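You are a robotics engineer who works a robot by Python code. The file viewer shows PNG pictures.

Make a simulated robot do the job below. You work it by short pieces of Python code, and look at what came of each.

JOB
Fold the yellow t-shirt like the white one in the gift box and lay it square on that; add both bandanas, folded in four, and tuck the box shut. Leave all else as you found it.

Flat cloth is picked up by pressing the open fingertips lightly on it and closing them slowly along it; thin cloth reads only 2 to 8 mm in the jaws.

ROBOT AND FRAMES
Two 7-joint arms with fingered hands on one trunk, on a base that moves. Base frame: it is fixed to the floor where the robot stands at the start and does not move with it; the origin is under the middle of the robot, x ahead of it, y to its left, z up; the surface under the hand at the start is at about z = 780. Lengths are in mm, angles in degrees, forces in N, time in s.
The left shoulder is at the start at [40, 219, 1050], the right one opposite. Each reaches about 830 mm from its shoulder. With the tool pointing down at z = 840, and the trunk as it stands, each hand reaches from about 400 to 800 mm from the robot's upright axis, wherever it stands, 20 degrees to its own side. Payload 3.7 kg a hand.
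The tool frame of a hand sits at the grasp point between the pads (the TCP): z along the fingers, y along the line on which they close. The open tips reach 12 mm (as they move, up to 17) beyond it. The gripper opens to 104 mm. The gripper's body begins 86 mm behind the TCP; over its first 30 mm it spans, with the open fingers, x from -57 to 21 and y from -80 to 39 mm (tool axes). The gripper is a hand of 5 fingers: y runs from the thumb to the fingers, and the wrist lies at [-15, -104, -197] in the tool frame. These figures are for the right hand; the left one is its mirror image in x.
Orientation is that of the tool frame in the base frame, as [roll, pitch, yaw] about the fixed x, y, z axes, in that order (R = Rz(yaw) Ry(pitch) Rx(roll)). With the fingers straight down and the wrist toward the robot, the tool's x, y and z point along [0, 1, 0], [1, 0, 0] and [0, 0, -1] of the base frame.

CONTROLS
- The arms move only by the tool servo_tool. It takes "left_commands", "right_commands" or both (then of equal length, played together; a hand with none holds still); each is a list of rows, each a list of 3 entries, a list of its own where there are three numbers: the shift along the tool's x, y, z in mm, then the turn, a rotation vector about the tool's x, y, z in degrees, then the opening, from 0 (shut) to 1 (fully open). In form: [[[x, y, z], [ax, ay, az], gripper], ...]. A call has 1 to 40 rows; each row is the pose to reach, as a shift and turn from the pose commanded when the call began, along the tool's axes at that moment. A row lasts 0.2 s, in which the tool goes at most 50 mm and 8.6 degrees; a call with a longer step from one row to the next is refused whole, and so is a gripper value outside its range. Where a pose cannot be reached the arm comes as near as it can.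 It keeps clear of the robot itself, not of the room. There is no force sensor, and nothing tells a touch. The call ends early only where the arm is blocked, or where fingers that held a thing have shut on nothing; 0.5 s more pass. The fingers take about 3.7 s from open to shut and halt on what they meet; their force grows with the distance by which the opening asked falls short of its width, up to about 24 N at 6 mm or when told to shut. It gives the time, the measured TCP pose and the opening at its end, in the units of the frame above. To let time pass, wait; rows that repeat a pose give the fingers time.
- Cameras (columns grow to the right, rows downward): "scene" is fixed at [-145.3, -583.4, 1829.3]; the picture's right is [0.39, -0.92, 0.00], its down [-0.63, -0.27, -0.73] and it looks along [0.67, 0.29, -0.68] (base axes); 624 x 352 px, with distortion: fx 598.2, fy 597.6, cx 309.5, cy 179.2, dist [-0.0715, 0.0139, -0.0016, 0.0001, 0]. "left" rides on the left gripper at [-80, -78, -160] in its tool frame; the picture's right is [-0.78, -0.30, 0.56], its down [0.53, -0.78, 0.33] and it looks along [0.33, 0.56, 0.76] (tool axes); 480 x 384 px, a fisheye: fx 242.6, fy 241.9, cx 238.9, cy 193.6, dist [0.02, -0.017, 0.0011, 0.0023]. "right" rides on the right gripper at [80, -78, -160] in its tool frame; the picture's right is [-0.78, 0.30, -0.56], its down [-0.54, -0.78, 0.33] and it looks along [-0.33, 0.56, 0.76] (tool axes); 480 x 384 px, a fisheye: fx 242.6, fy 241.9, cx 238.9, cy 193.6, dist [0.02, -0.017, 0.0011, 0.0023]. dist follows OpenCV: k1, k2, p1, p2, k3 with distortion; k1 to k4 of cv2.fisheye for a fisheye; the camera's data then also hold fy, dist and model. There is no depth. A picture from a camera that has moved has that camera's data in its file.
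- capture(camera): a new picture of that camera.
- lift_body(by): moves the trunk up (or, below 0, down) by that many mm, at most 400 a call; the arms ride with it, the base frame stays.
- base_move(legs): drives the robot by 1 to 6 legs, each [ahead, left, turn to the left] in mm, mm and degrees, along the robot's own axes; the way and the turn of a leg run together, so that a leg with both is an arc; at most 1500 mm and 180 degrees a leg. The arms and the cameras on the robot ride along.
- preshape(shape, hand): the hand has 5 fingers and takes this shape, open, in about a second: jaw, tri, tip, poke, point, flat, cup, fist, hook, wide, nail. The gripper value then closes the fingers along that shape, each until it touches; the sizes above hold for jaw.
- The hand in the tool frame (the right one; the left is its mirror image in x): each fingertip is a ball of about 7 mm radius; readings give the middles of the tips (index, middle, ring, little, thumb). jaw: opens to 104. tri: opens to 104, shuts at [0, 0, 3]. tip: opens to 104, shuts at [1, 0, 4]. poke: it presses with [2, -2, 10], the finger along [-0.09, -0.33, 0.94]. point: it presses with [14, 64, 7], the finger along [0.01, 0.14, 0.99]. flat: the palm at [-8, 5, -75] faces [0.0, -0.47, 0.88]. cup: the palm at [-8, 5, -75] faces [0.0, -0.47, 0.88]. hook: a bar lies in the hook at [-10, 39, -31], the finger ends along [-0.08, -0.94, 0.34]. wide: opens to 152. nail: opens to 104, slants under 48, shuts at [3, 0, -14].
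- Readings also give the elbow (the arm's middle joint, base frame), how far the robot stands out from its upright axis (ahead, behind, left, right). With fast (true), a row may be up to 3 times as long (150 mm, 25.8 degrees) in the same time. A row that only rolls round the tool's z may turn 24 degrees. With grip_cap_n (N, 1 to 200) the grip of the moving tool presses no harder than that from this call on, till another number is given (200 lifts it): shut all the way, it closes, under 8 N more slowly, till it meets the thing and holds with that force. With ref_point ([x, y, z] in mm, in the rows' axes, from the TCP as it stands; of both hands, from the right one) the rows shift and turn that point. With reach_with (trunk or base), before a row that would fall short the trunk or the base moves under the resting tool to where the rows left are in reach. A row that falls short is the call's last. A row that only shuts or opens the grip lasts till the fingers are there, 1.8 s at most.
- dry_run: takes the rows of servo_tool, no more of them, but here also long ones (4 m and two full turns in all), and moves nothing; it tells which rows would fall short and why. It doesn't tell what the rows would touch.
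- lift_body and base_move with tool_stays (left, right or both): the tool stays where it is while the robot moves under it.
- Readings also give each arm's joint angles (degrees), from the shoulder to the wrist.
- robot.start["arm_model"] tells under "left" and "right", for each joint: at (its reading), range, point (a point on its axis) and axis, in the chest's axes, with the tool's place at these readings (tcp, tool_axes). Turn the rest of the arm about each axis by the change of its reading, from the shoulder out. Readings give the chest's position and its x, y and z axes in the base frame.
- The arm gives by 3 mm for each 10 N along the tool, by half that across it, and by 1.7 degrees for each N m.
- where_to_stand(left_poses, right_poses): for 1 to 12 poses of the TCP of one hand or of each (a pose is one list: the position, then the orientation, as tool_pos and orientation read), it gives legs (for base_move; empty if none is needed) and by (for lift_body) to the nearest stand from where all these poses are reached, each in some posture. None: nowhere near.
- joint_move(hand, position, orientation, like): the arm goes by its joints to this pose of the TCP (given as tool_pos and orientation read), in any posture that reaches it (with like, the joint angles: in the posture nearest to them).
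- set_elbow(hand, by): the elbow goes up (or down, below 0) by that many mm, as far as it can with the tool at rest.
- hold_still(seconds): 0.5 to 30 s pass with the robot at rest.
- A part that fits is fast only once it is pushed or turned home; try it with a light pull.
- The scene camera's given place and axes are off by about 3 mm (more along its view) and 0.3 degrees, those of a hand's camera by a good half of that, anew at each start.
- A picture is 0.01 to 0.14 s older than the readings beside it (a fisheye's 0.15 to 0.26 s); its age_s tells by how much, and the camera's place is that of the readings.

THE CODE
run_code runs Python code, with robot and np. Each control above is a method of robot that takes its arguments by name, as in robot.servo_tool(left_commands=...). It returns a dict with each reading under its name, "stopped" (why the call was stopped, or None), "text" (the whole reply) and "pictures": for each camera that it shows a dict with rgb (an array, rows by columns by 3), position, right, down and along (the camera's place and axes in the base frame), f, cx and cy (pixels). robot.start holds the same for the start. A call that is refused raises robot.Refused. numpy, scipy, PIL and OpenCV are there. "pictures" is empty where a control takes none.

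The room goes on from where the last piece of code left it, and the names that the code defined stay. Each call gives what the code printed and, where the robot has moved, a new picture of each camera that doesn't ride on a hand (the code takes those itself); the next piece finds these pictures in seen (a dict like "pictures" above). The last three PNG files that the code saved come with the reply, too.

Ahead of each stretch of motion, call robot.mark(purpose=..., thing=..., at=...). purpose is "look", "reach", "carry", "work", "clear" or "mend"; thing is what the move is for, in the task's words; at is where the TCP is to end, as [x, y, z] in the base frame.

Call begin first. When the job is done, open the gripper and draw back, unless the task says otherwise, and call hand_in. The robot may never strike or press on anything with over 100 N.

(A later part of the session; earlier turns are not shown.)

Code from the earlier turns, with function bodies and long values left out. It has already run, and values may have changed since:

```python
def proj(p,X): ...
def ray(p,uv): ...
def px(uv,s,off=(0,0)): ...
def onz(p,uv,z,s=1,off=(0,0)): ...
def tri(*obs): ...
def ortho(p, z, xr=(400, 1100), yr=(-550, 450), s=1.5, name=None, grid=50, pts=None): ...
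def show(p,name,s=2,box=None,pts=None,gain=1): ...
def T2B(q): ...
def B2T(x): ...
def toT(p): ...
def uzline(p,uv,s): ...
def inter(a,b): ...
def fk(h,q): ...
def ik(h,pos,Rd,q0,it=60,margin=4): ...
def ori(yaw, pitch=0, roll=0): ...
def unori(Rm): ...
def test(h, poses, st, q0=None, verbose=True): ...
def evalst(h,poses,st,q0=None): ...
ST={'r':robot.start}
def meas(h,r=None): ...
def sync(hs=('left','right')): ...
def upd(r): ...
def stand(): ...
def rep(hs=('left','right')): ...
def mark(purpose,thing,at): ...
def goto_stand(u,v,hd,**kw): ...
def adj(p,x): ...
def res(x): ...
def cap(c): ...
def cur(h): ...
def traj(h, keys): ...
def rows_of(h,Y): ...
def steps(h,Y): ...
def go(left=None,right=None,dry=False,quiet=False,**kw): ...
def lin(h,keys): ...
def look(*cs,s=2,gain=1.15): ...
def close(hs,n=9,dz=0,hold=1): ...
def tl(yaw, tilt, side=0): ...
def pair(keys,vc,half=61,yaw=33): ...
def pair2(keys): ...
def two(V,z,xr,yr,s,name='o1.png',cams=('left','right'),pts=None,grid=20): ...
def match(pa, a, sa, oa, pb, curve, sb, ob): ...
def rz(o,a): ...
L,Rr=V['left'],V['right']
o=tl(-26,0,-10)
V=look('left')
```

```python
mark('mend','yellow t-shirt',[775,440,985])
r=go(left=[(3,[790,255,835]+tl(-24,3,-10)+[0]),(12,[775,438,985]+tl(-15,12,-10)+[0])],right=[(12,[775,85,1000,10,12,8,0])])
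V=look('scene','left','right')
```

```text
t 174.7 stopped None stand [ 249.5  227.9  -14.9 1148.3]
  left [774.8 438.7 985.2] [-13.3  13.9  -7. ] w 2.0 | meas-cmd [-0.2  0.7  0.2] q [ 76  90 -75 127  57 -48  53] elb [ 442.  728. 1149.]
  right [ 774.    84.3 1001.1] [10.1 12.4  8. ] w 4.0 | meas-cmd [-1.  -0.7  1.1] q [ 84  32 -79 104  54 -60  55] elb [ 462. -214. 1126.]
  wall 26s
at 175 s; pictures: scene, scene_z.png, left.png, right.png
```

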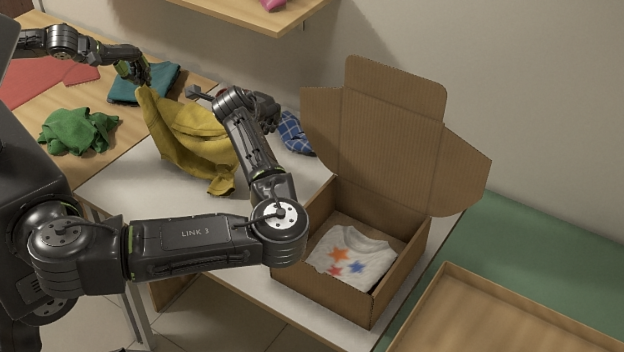

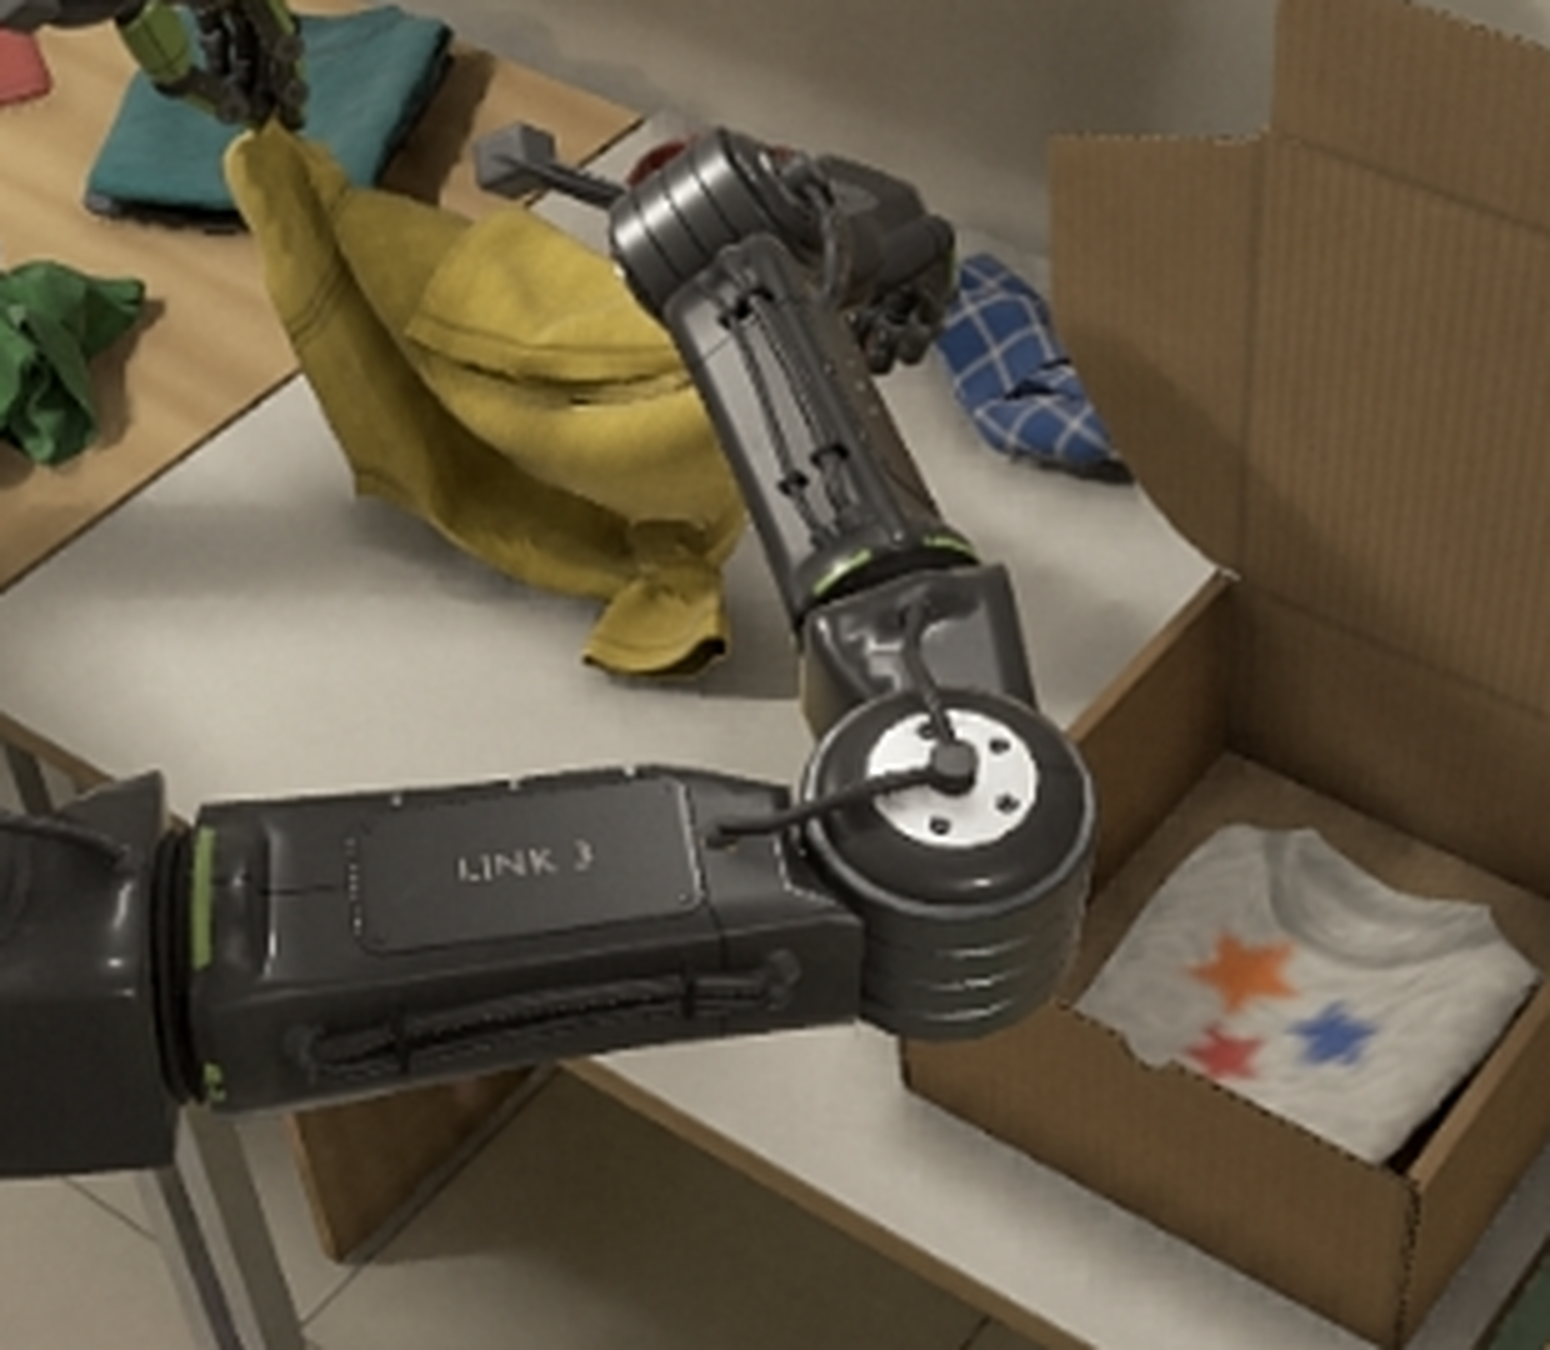

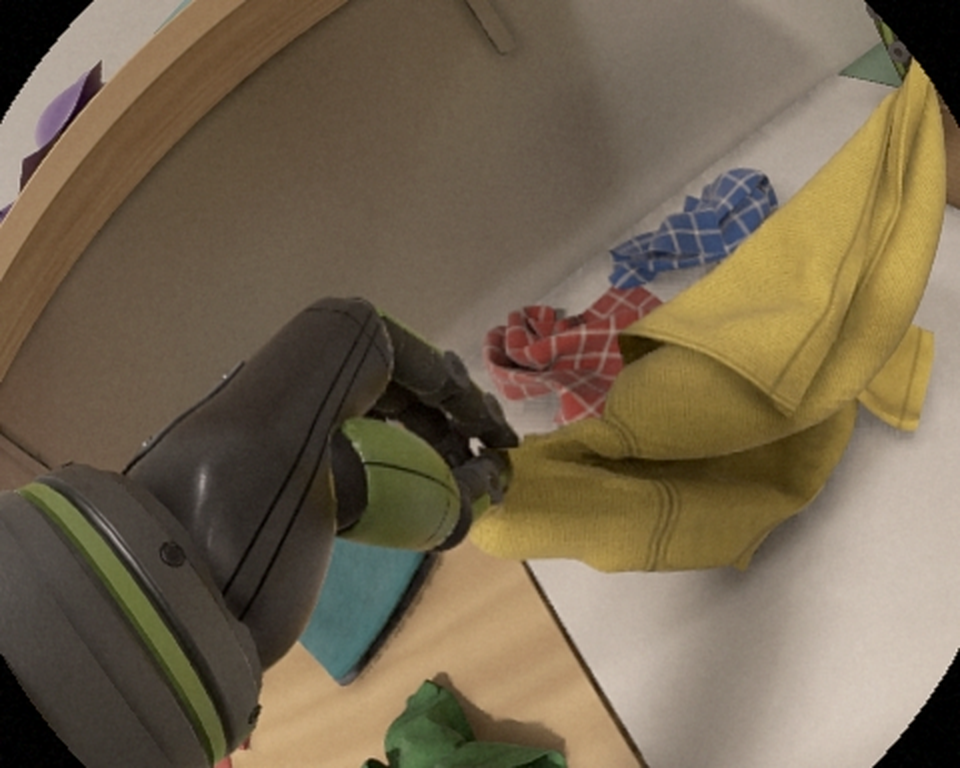

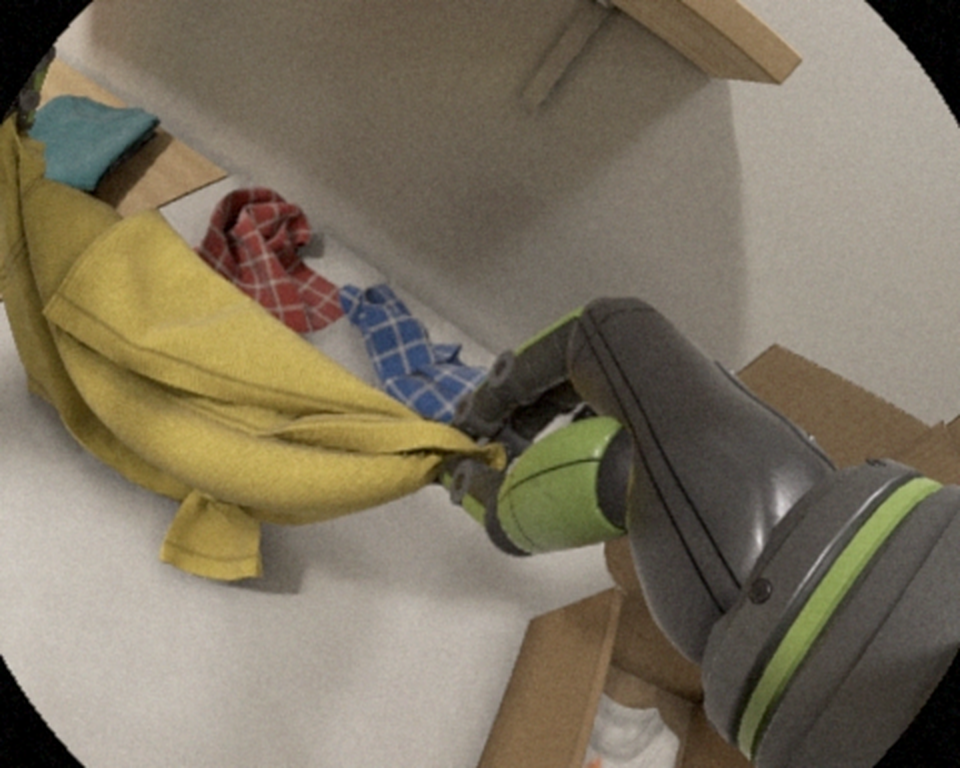

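```python
L,Rr,S=V['left'],V['right'],V['scene']
oS=(90,60)
print('corner',tri((L,(789,417),2),(Rr,(44,312),2),(S,(407,335),5,oS)))
print('fold',tri((L,(620,333),2),(Rr,(155,209),2),(S,(520,210),5,oS)))
print('sleeveR',tri((L,(917,428),2),(Rr,(162,559),2),(S,(585,657),5,oS)))
print('collar',tri((L,(748,566),2),(Rr,(28,390),2),(S,(358,492),5,oS)))
print('armpitL',tri((L,(603,418),2),(Rr,(45,178),2),(S,(345,190),5,oS)))
show(L,'b.png',6,(280,100,480,300),gain=1.2)
show(Rr,'a.png',6,(0,60,240,300),gain=1.2)
```

```text
corner (array([738.6, 317.5, 926.6]), [2.8, 1.9, 3.2])
fold (array([847.4, 340.7, 929.7]), [2.0, 4.5, 4.0])
sleeveR (array([711.8, 198.6, 792.3]), [3.3, 2.1, 1.6])
collar (array([727.1, 363.7, 812.4]), [1.4, 1.5, 1.7])
armpitL (array([780. , 387.1, 962.9]), [1.1, 1.6, 0.7])
at 175 s; pictures: b.png, a.png
```

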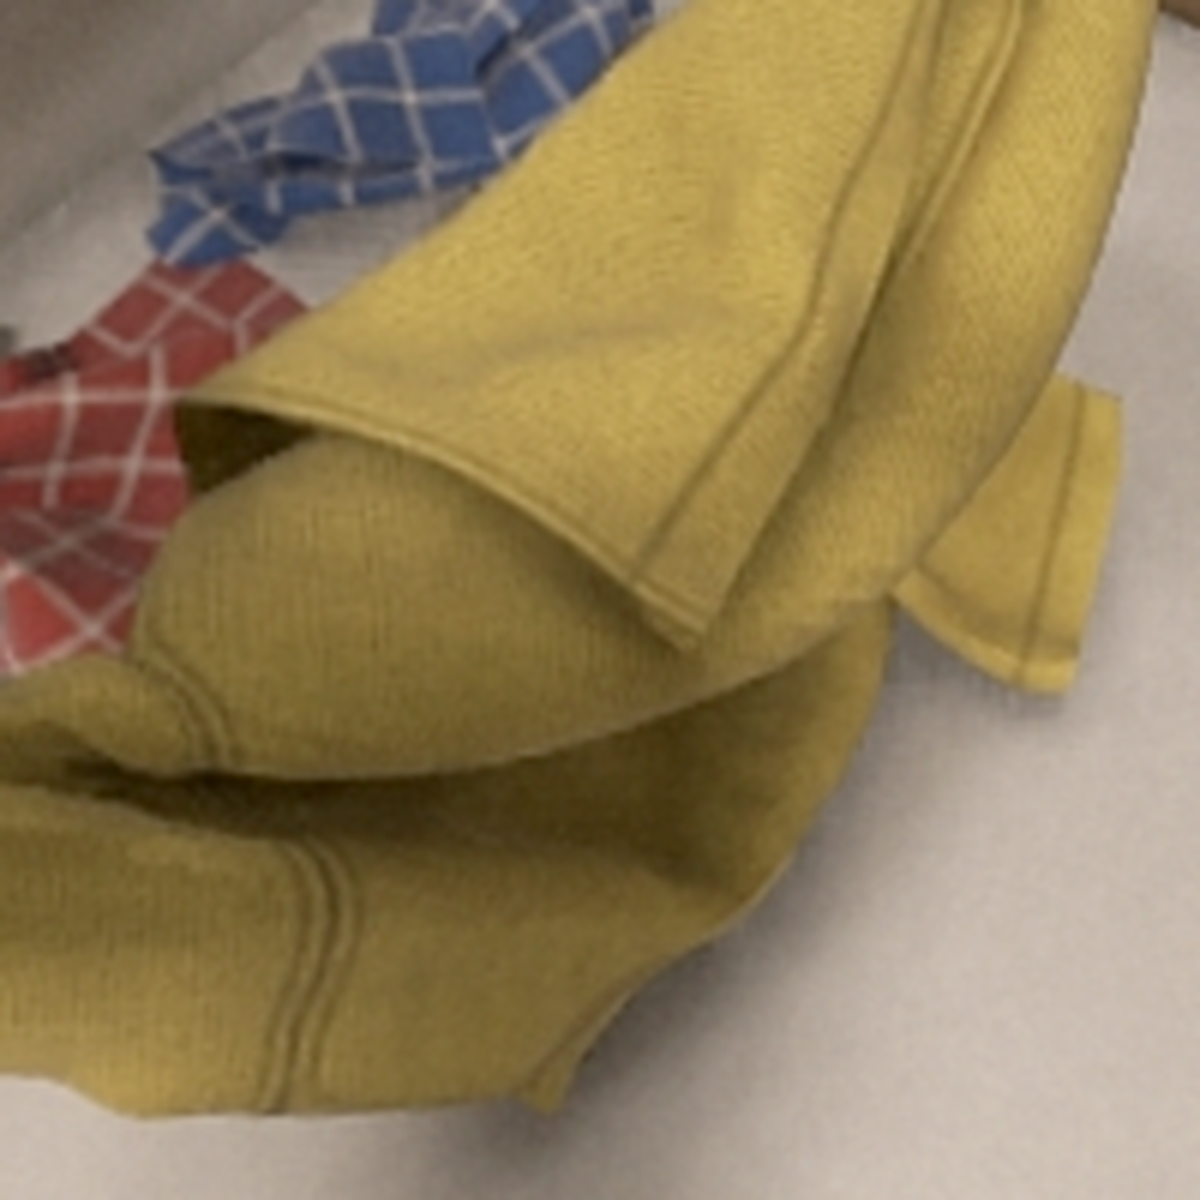

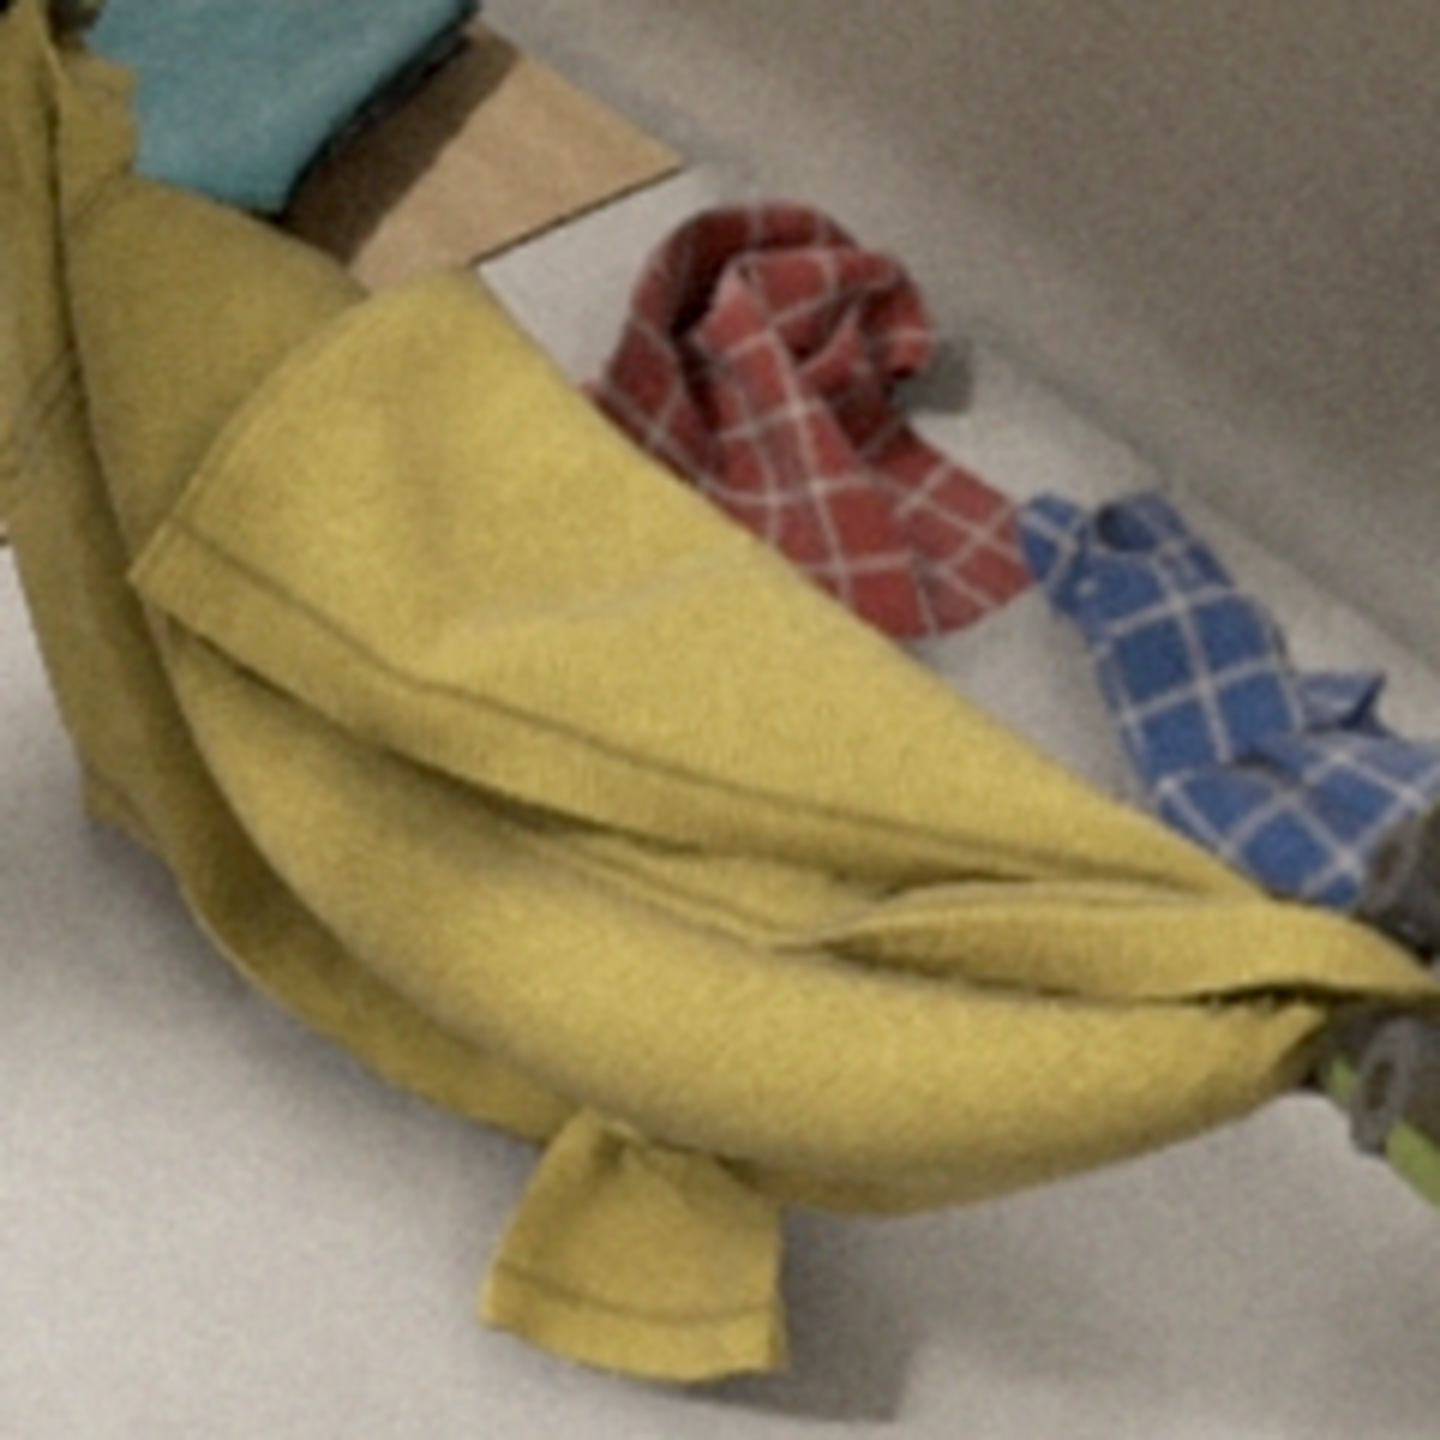

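```python
mark('mend','yellow t-shirt',[725,468,1000])
r=go(left=[(3,[725,468,1000]+tl(-15,0,-14)+[0])],right=[(3,[725,72,1010,10,0,12,0])])
V=look('scene','left','right')
```

```text
t 176.5 stopped None stand [ 249.5  227.9  -14.9 1148.3]
  left [725.1 468.3 999.7] [-14.6   3.7 -13.4] w 2.0 | meas-cmd [ 0.1  0.3 -0.3] q [ 77  98 -71 126  84 -52  36] elb [ 398.  739. 1161.]
  right [ 723.9   71.2 1010.2] [ 9.9  0.5 12.2] w 4.0 | meas-cmd [-1.1 -0.8  0.2] q [ 87  35 -77 106  71 -68  52] elb [ 448. -229. 1140.]
  wall 10s
at 177 s; pictures: scene, scene_z.png, left.png, right.png
```

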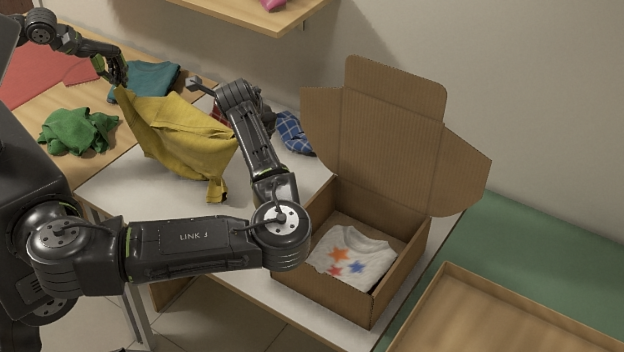

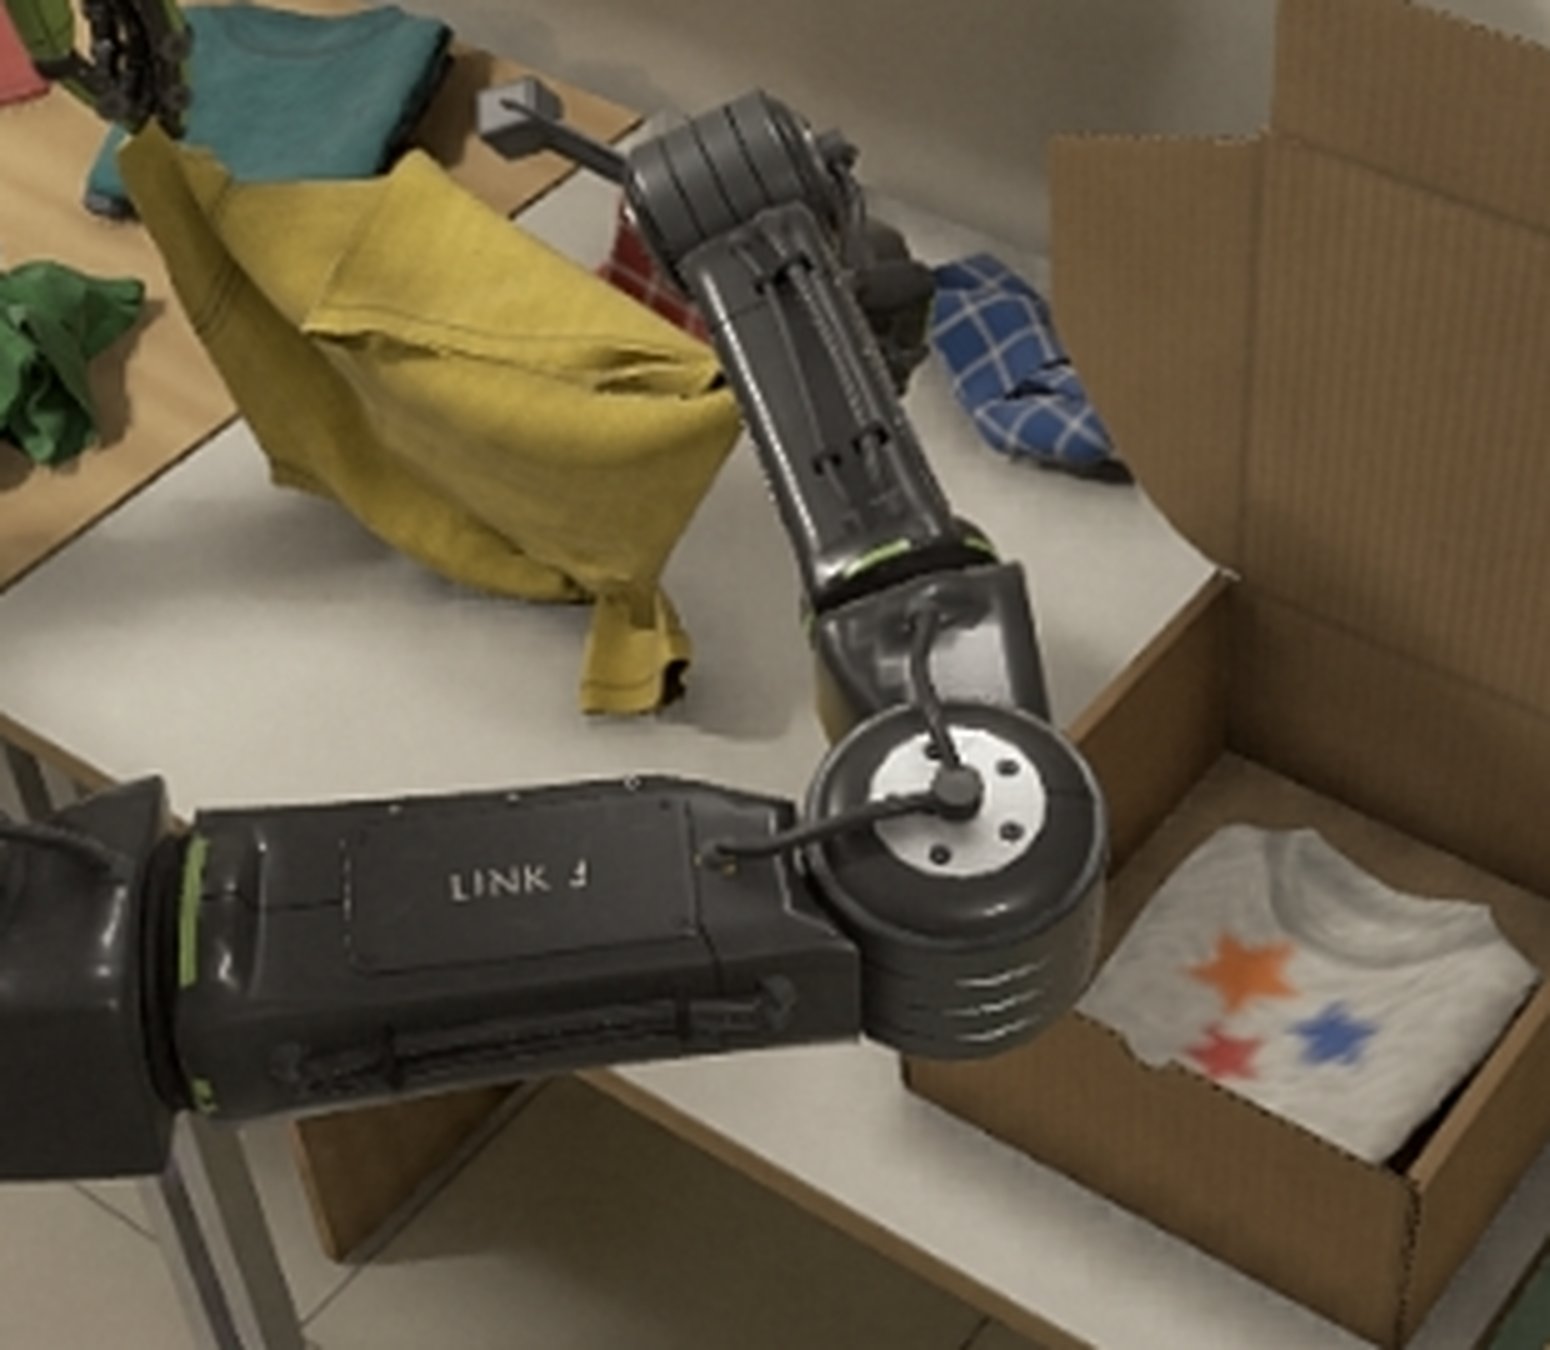

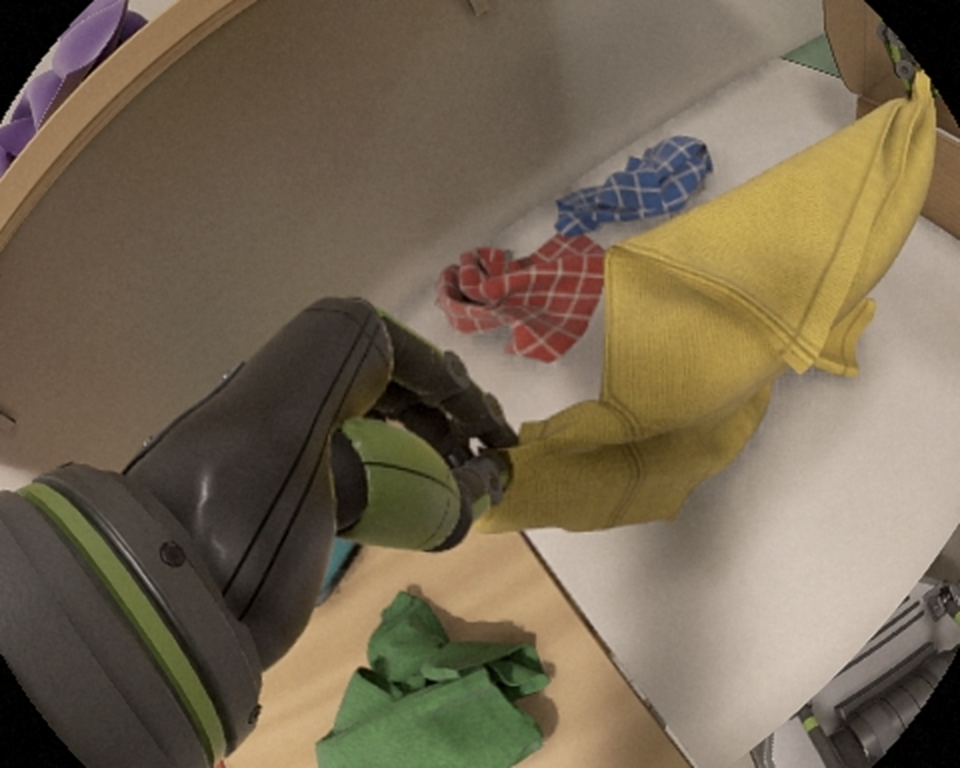

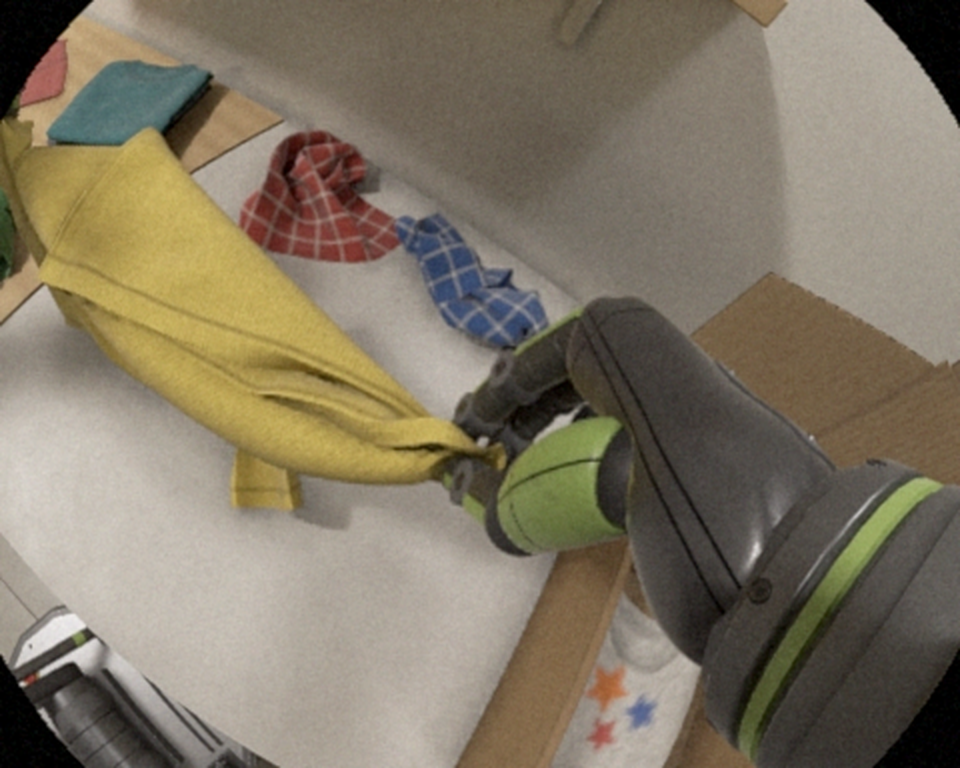

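```python
L,Rr,S=V['left'],V['right'],V['scene']
print('corner',tri((L,(801,374),2),(Rr,(40,280),2),(S,(301,328),5,oS)))
print('fold',tri((L,(607,250),2),(Rr,(152,128),2),(S,(415,152),5,oS)))
print('collar',tri((L,(673,519),2),(Rr,(68,323),2),(S,(272,480),5,oS)))
print('sleeve',tri((L,(857,376),2),(Rr,(234,505),2),(S,(585,712),5,oS)))
two(V,975,(620,840),(250,450),4)
st=stand()
qR=np.array(ST['r']['right_joint angles']);qL=np.array(ST['r']['left_joint angles'])
test('left',[[800,490,1070]+tl(-15,5,-14),[690,470,815]+tl(-15,0,-10),[630,335,790,-30,0,0],[630,335,790,-70,0,0]],st,qL)
test('right',[[800,90,1080,10,5,12],[690,70,820,10,0,8]],st,qR)
```

```text
corner (array([683.5, 324.8, 961.1]), [2.3, 1.2, 3.1])
fold (array([795.4, 350.6, 988.8]), [1.9, 1.2, 2.1])
collar (array([703.7, 398.1, 820.7]), [0.3, 0.2, 0.1])
sleeve (array([689.2, 181.1, 782.8]), [3.4, 2.6, 1.9])
left [800, 490, 1070, np.float64(-13.485854136364985), np.float64(8.29670493280748), np.float64(-12.358691905661031)] err 0.0 [ 82.  88. -64. 110.  87. -61.  28.] elbow [ 453.  730. 1153.] wrist [ 686.  576. 1242.]
left [690, 470, 815, np.float64(-14.782166453574686), np.float64(2.5759380109077243), np.float64(-9.665796357036482)] err 0.0 [ 61.  93. -95. 127.  33. -30.  68.] elbow [ 426.  739. 1146.] wrist [ 593.  545. 1002.]
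left [630, 335, 790, -30, 0, 0] err 0.0 [ 59.  68. -98. 137.  17. -60.  74.] elbow [ 529.  680. 1075.] wrist [547. 400. 987.]
left [630, 335, 790, -70, 0, 0] err 0.1 [  76.   72. -111.  127.   57.  -29.   11.] elbow [ 526.  690. 1113.] wrist [608. 438. 987.]
right [800, 90, 1080, 10, 5, 12] err 0.0 [ 93.  25. -74.  86.  75. -67.  42.] elbow [ 488. -178. 1172.] wrist [ 691.   14. 1260.]
right [690, 70, 820, 10, 0, 8] err 0.0 [ 68.  37. -89. 109.  43. -55.  60.] elbow [ 423. -225. 1050.] wrist [ 595.   10. 1013.]
at 177 s; pictures: o1.png
```

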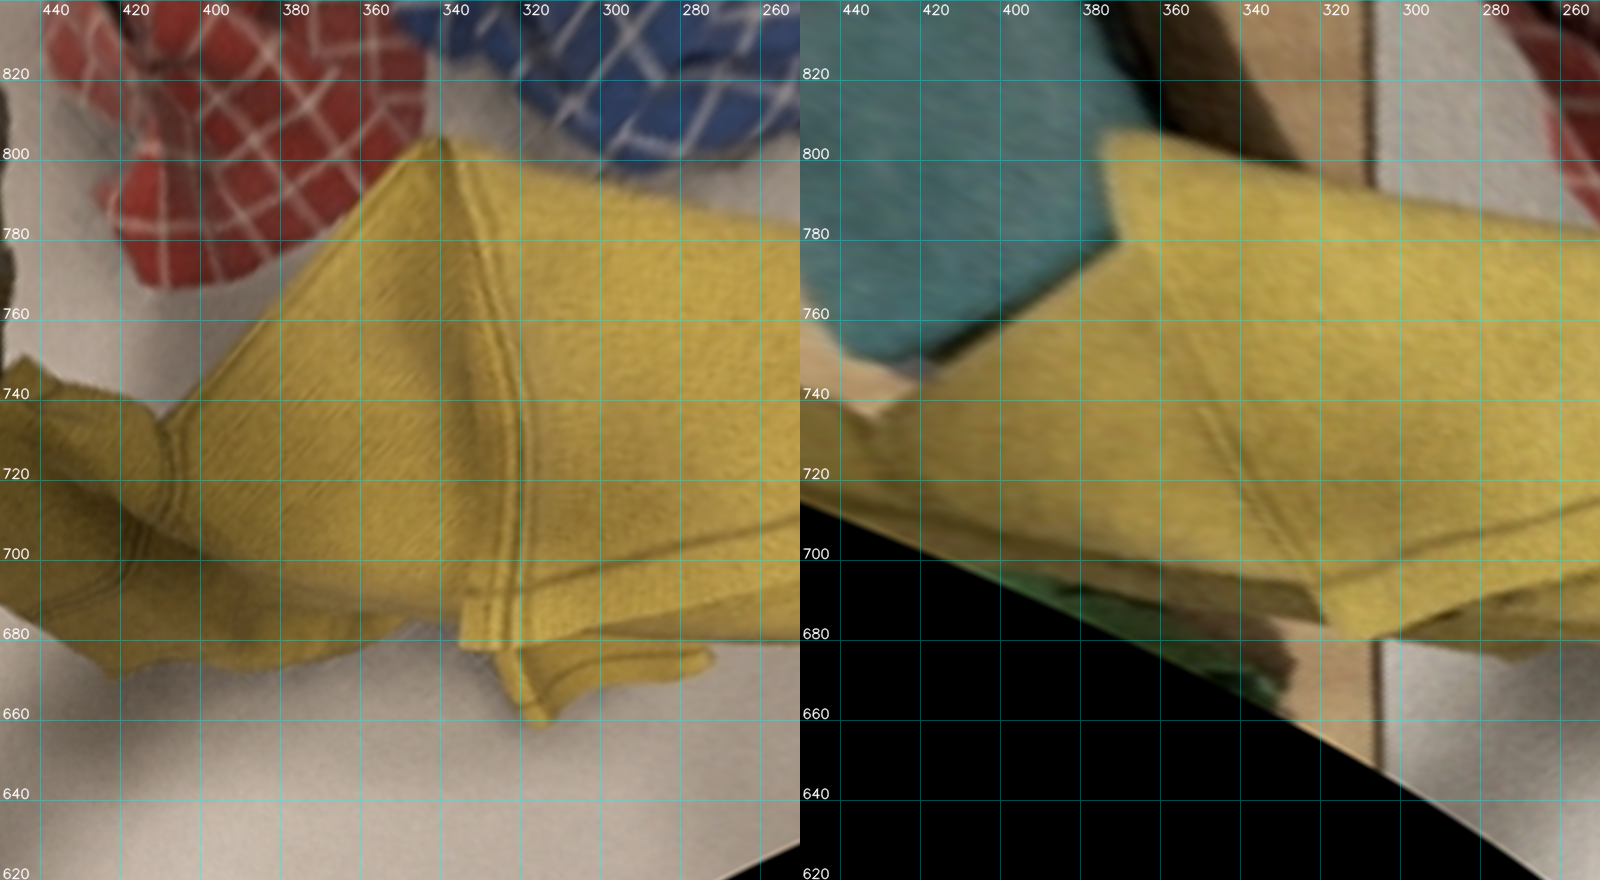

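```python
mark('mend','yellow t-shirt',[720,475,865])
r=go(left=[(5,[815,492,1065]+tl(-15,18,-14)+[0]),(12,[720,475,865]+tl(-15,0,-14)+[0])],right=[(5,[815,94,1075,10,18,12,0]),(12,[720,72,870,10,0,12,0])])
V=look('scene','left','right')
```

```text
t 180.8 stopped None stand [ 249.5  227.9  -14.9 1150.8]
  left [720.1 475.7 864.8] [-14.4   3.4 -13.6] w 2.0 | meas-cmd [ 0.1  0.7 -0.2] q [ 68  96 -92 123  60 -29  46] elb [ 411.  736. 1155.]
  right [719.9  71.4 870.7] [10.   0.4 12.2] w 4.0 | meas-cmd [-0.1 -0.6  0.7] q [ 72  36 -84 105  54 -55  55] elb [ 435. -227. 1072.]
  wall 30s
at 181 s; pictures: scene, scene_z.png, left.png, right.png
```

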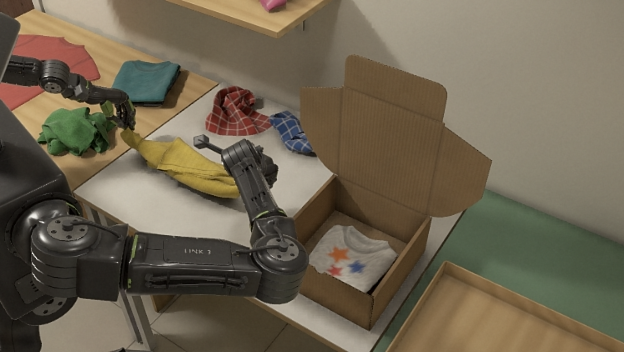

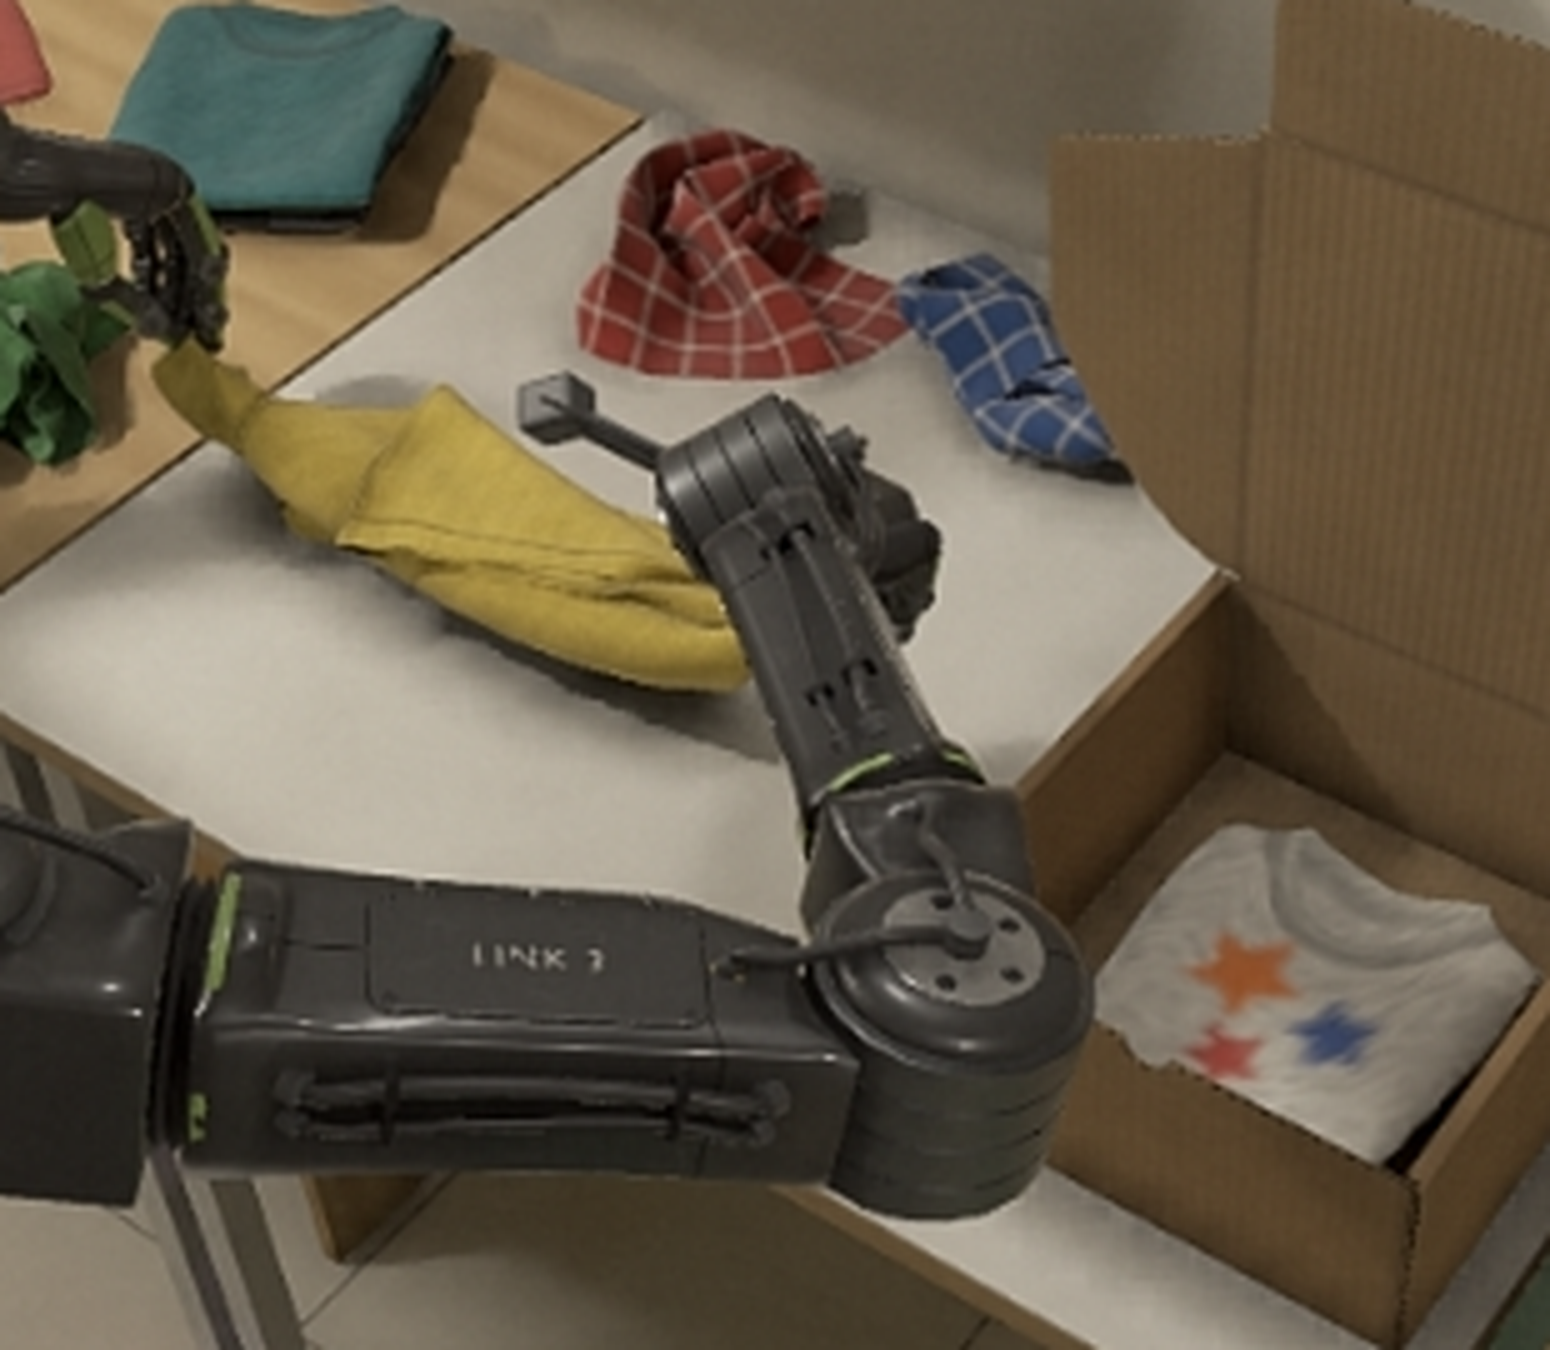

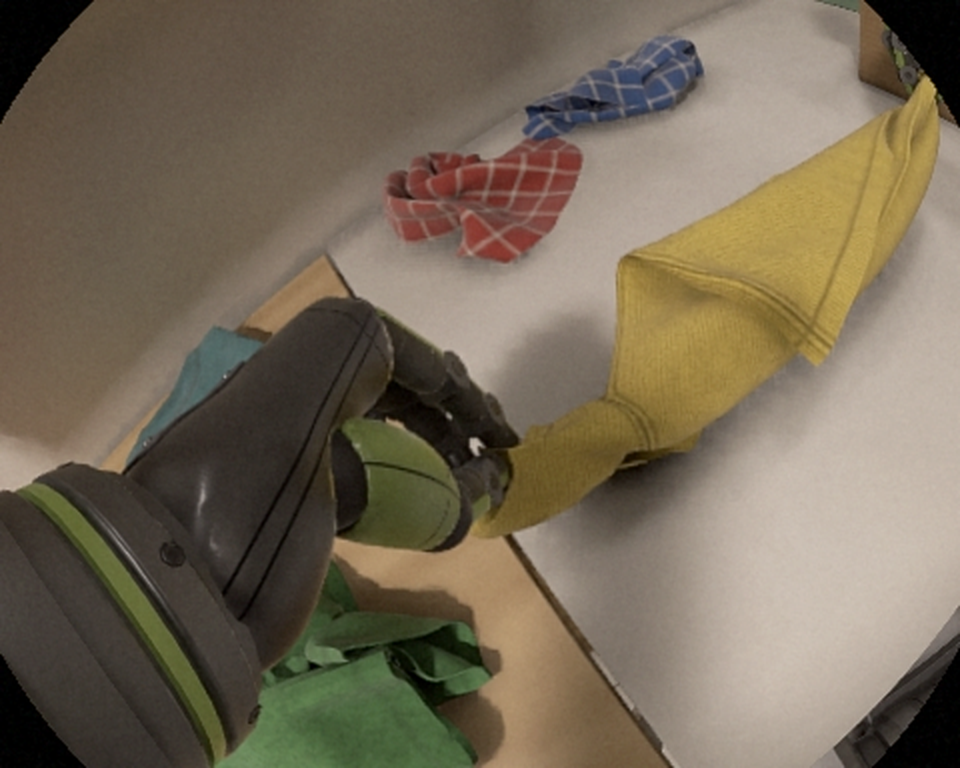

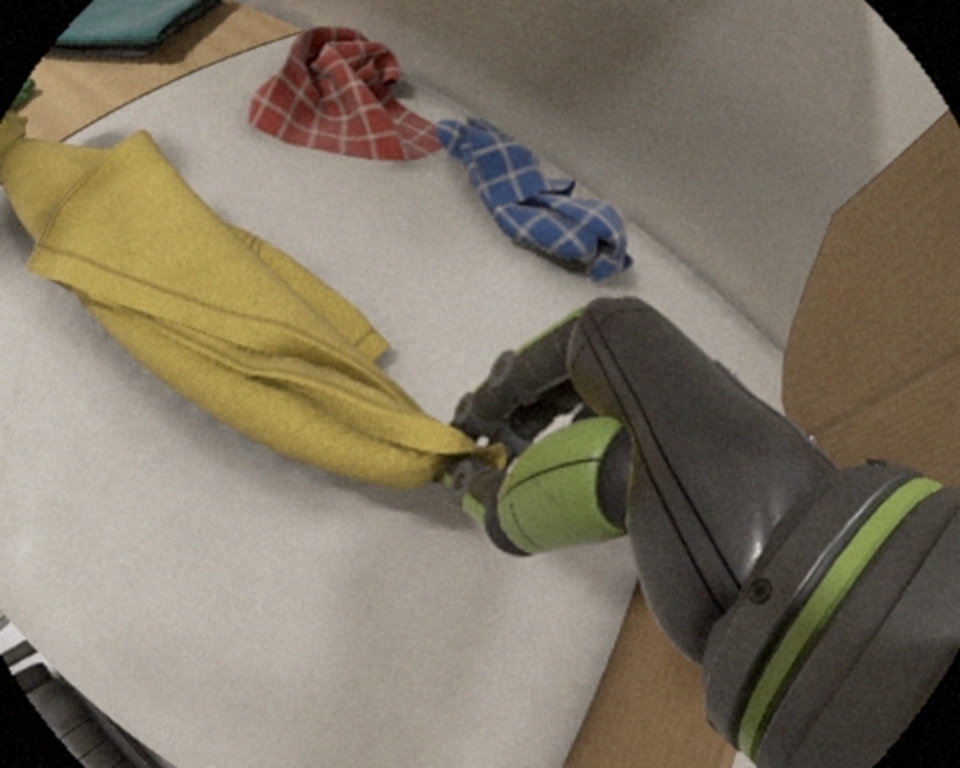

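```python
mark('mend','yellow t-shirt',[610,475,865])
r=goto_stand(139,228,-14.9); rep()
V=look('scene','left','right')
L,Rr,S=V['left'],V['right'],V['scene']
```

```text
t 183.2 stopped None stand [ 137.8  224.7  -14.8 1150.8]
  left [609.6 476.3 865.4] [-14.4   3.5 -13.6] w 2.0 | meas-cmd [0. 0. 0.] q [ 69  96 -92 122  61 -29  46] elb [ 300.  736. 1155.]
  right [609.3  72.1 870.9] [10.1  0.4 12.2] w 4.0 | meas-cmd [0. 0. 0.] q [ 72  36 -84 105  54 -55  55] elb [ 325. -227. 1072.]
at 184 s; pictures: scene, scene_z.png, left.png, right.png
```

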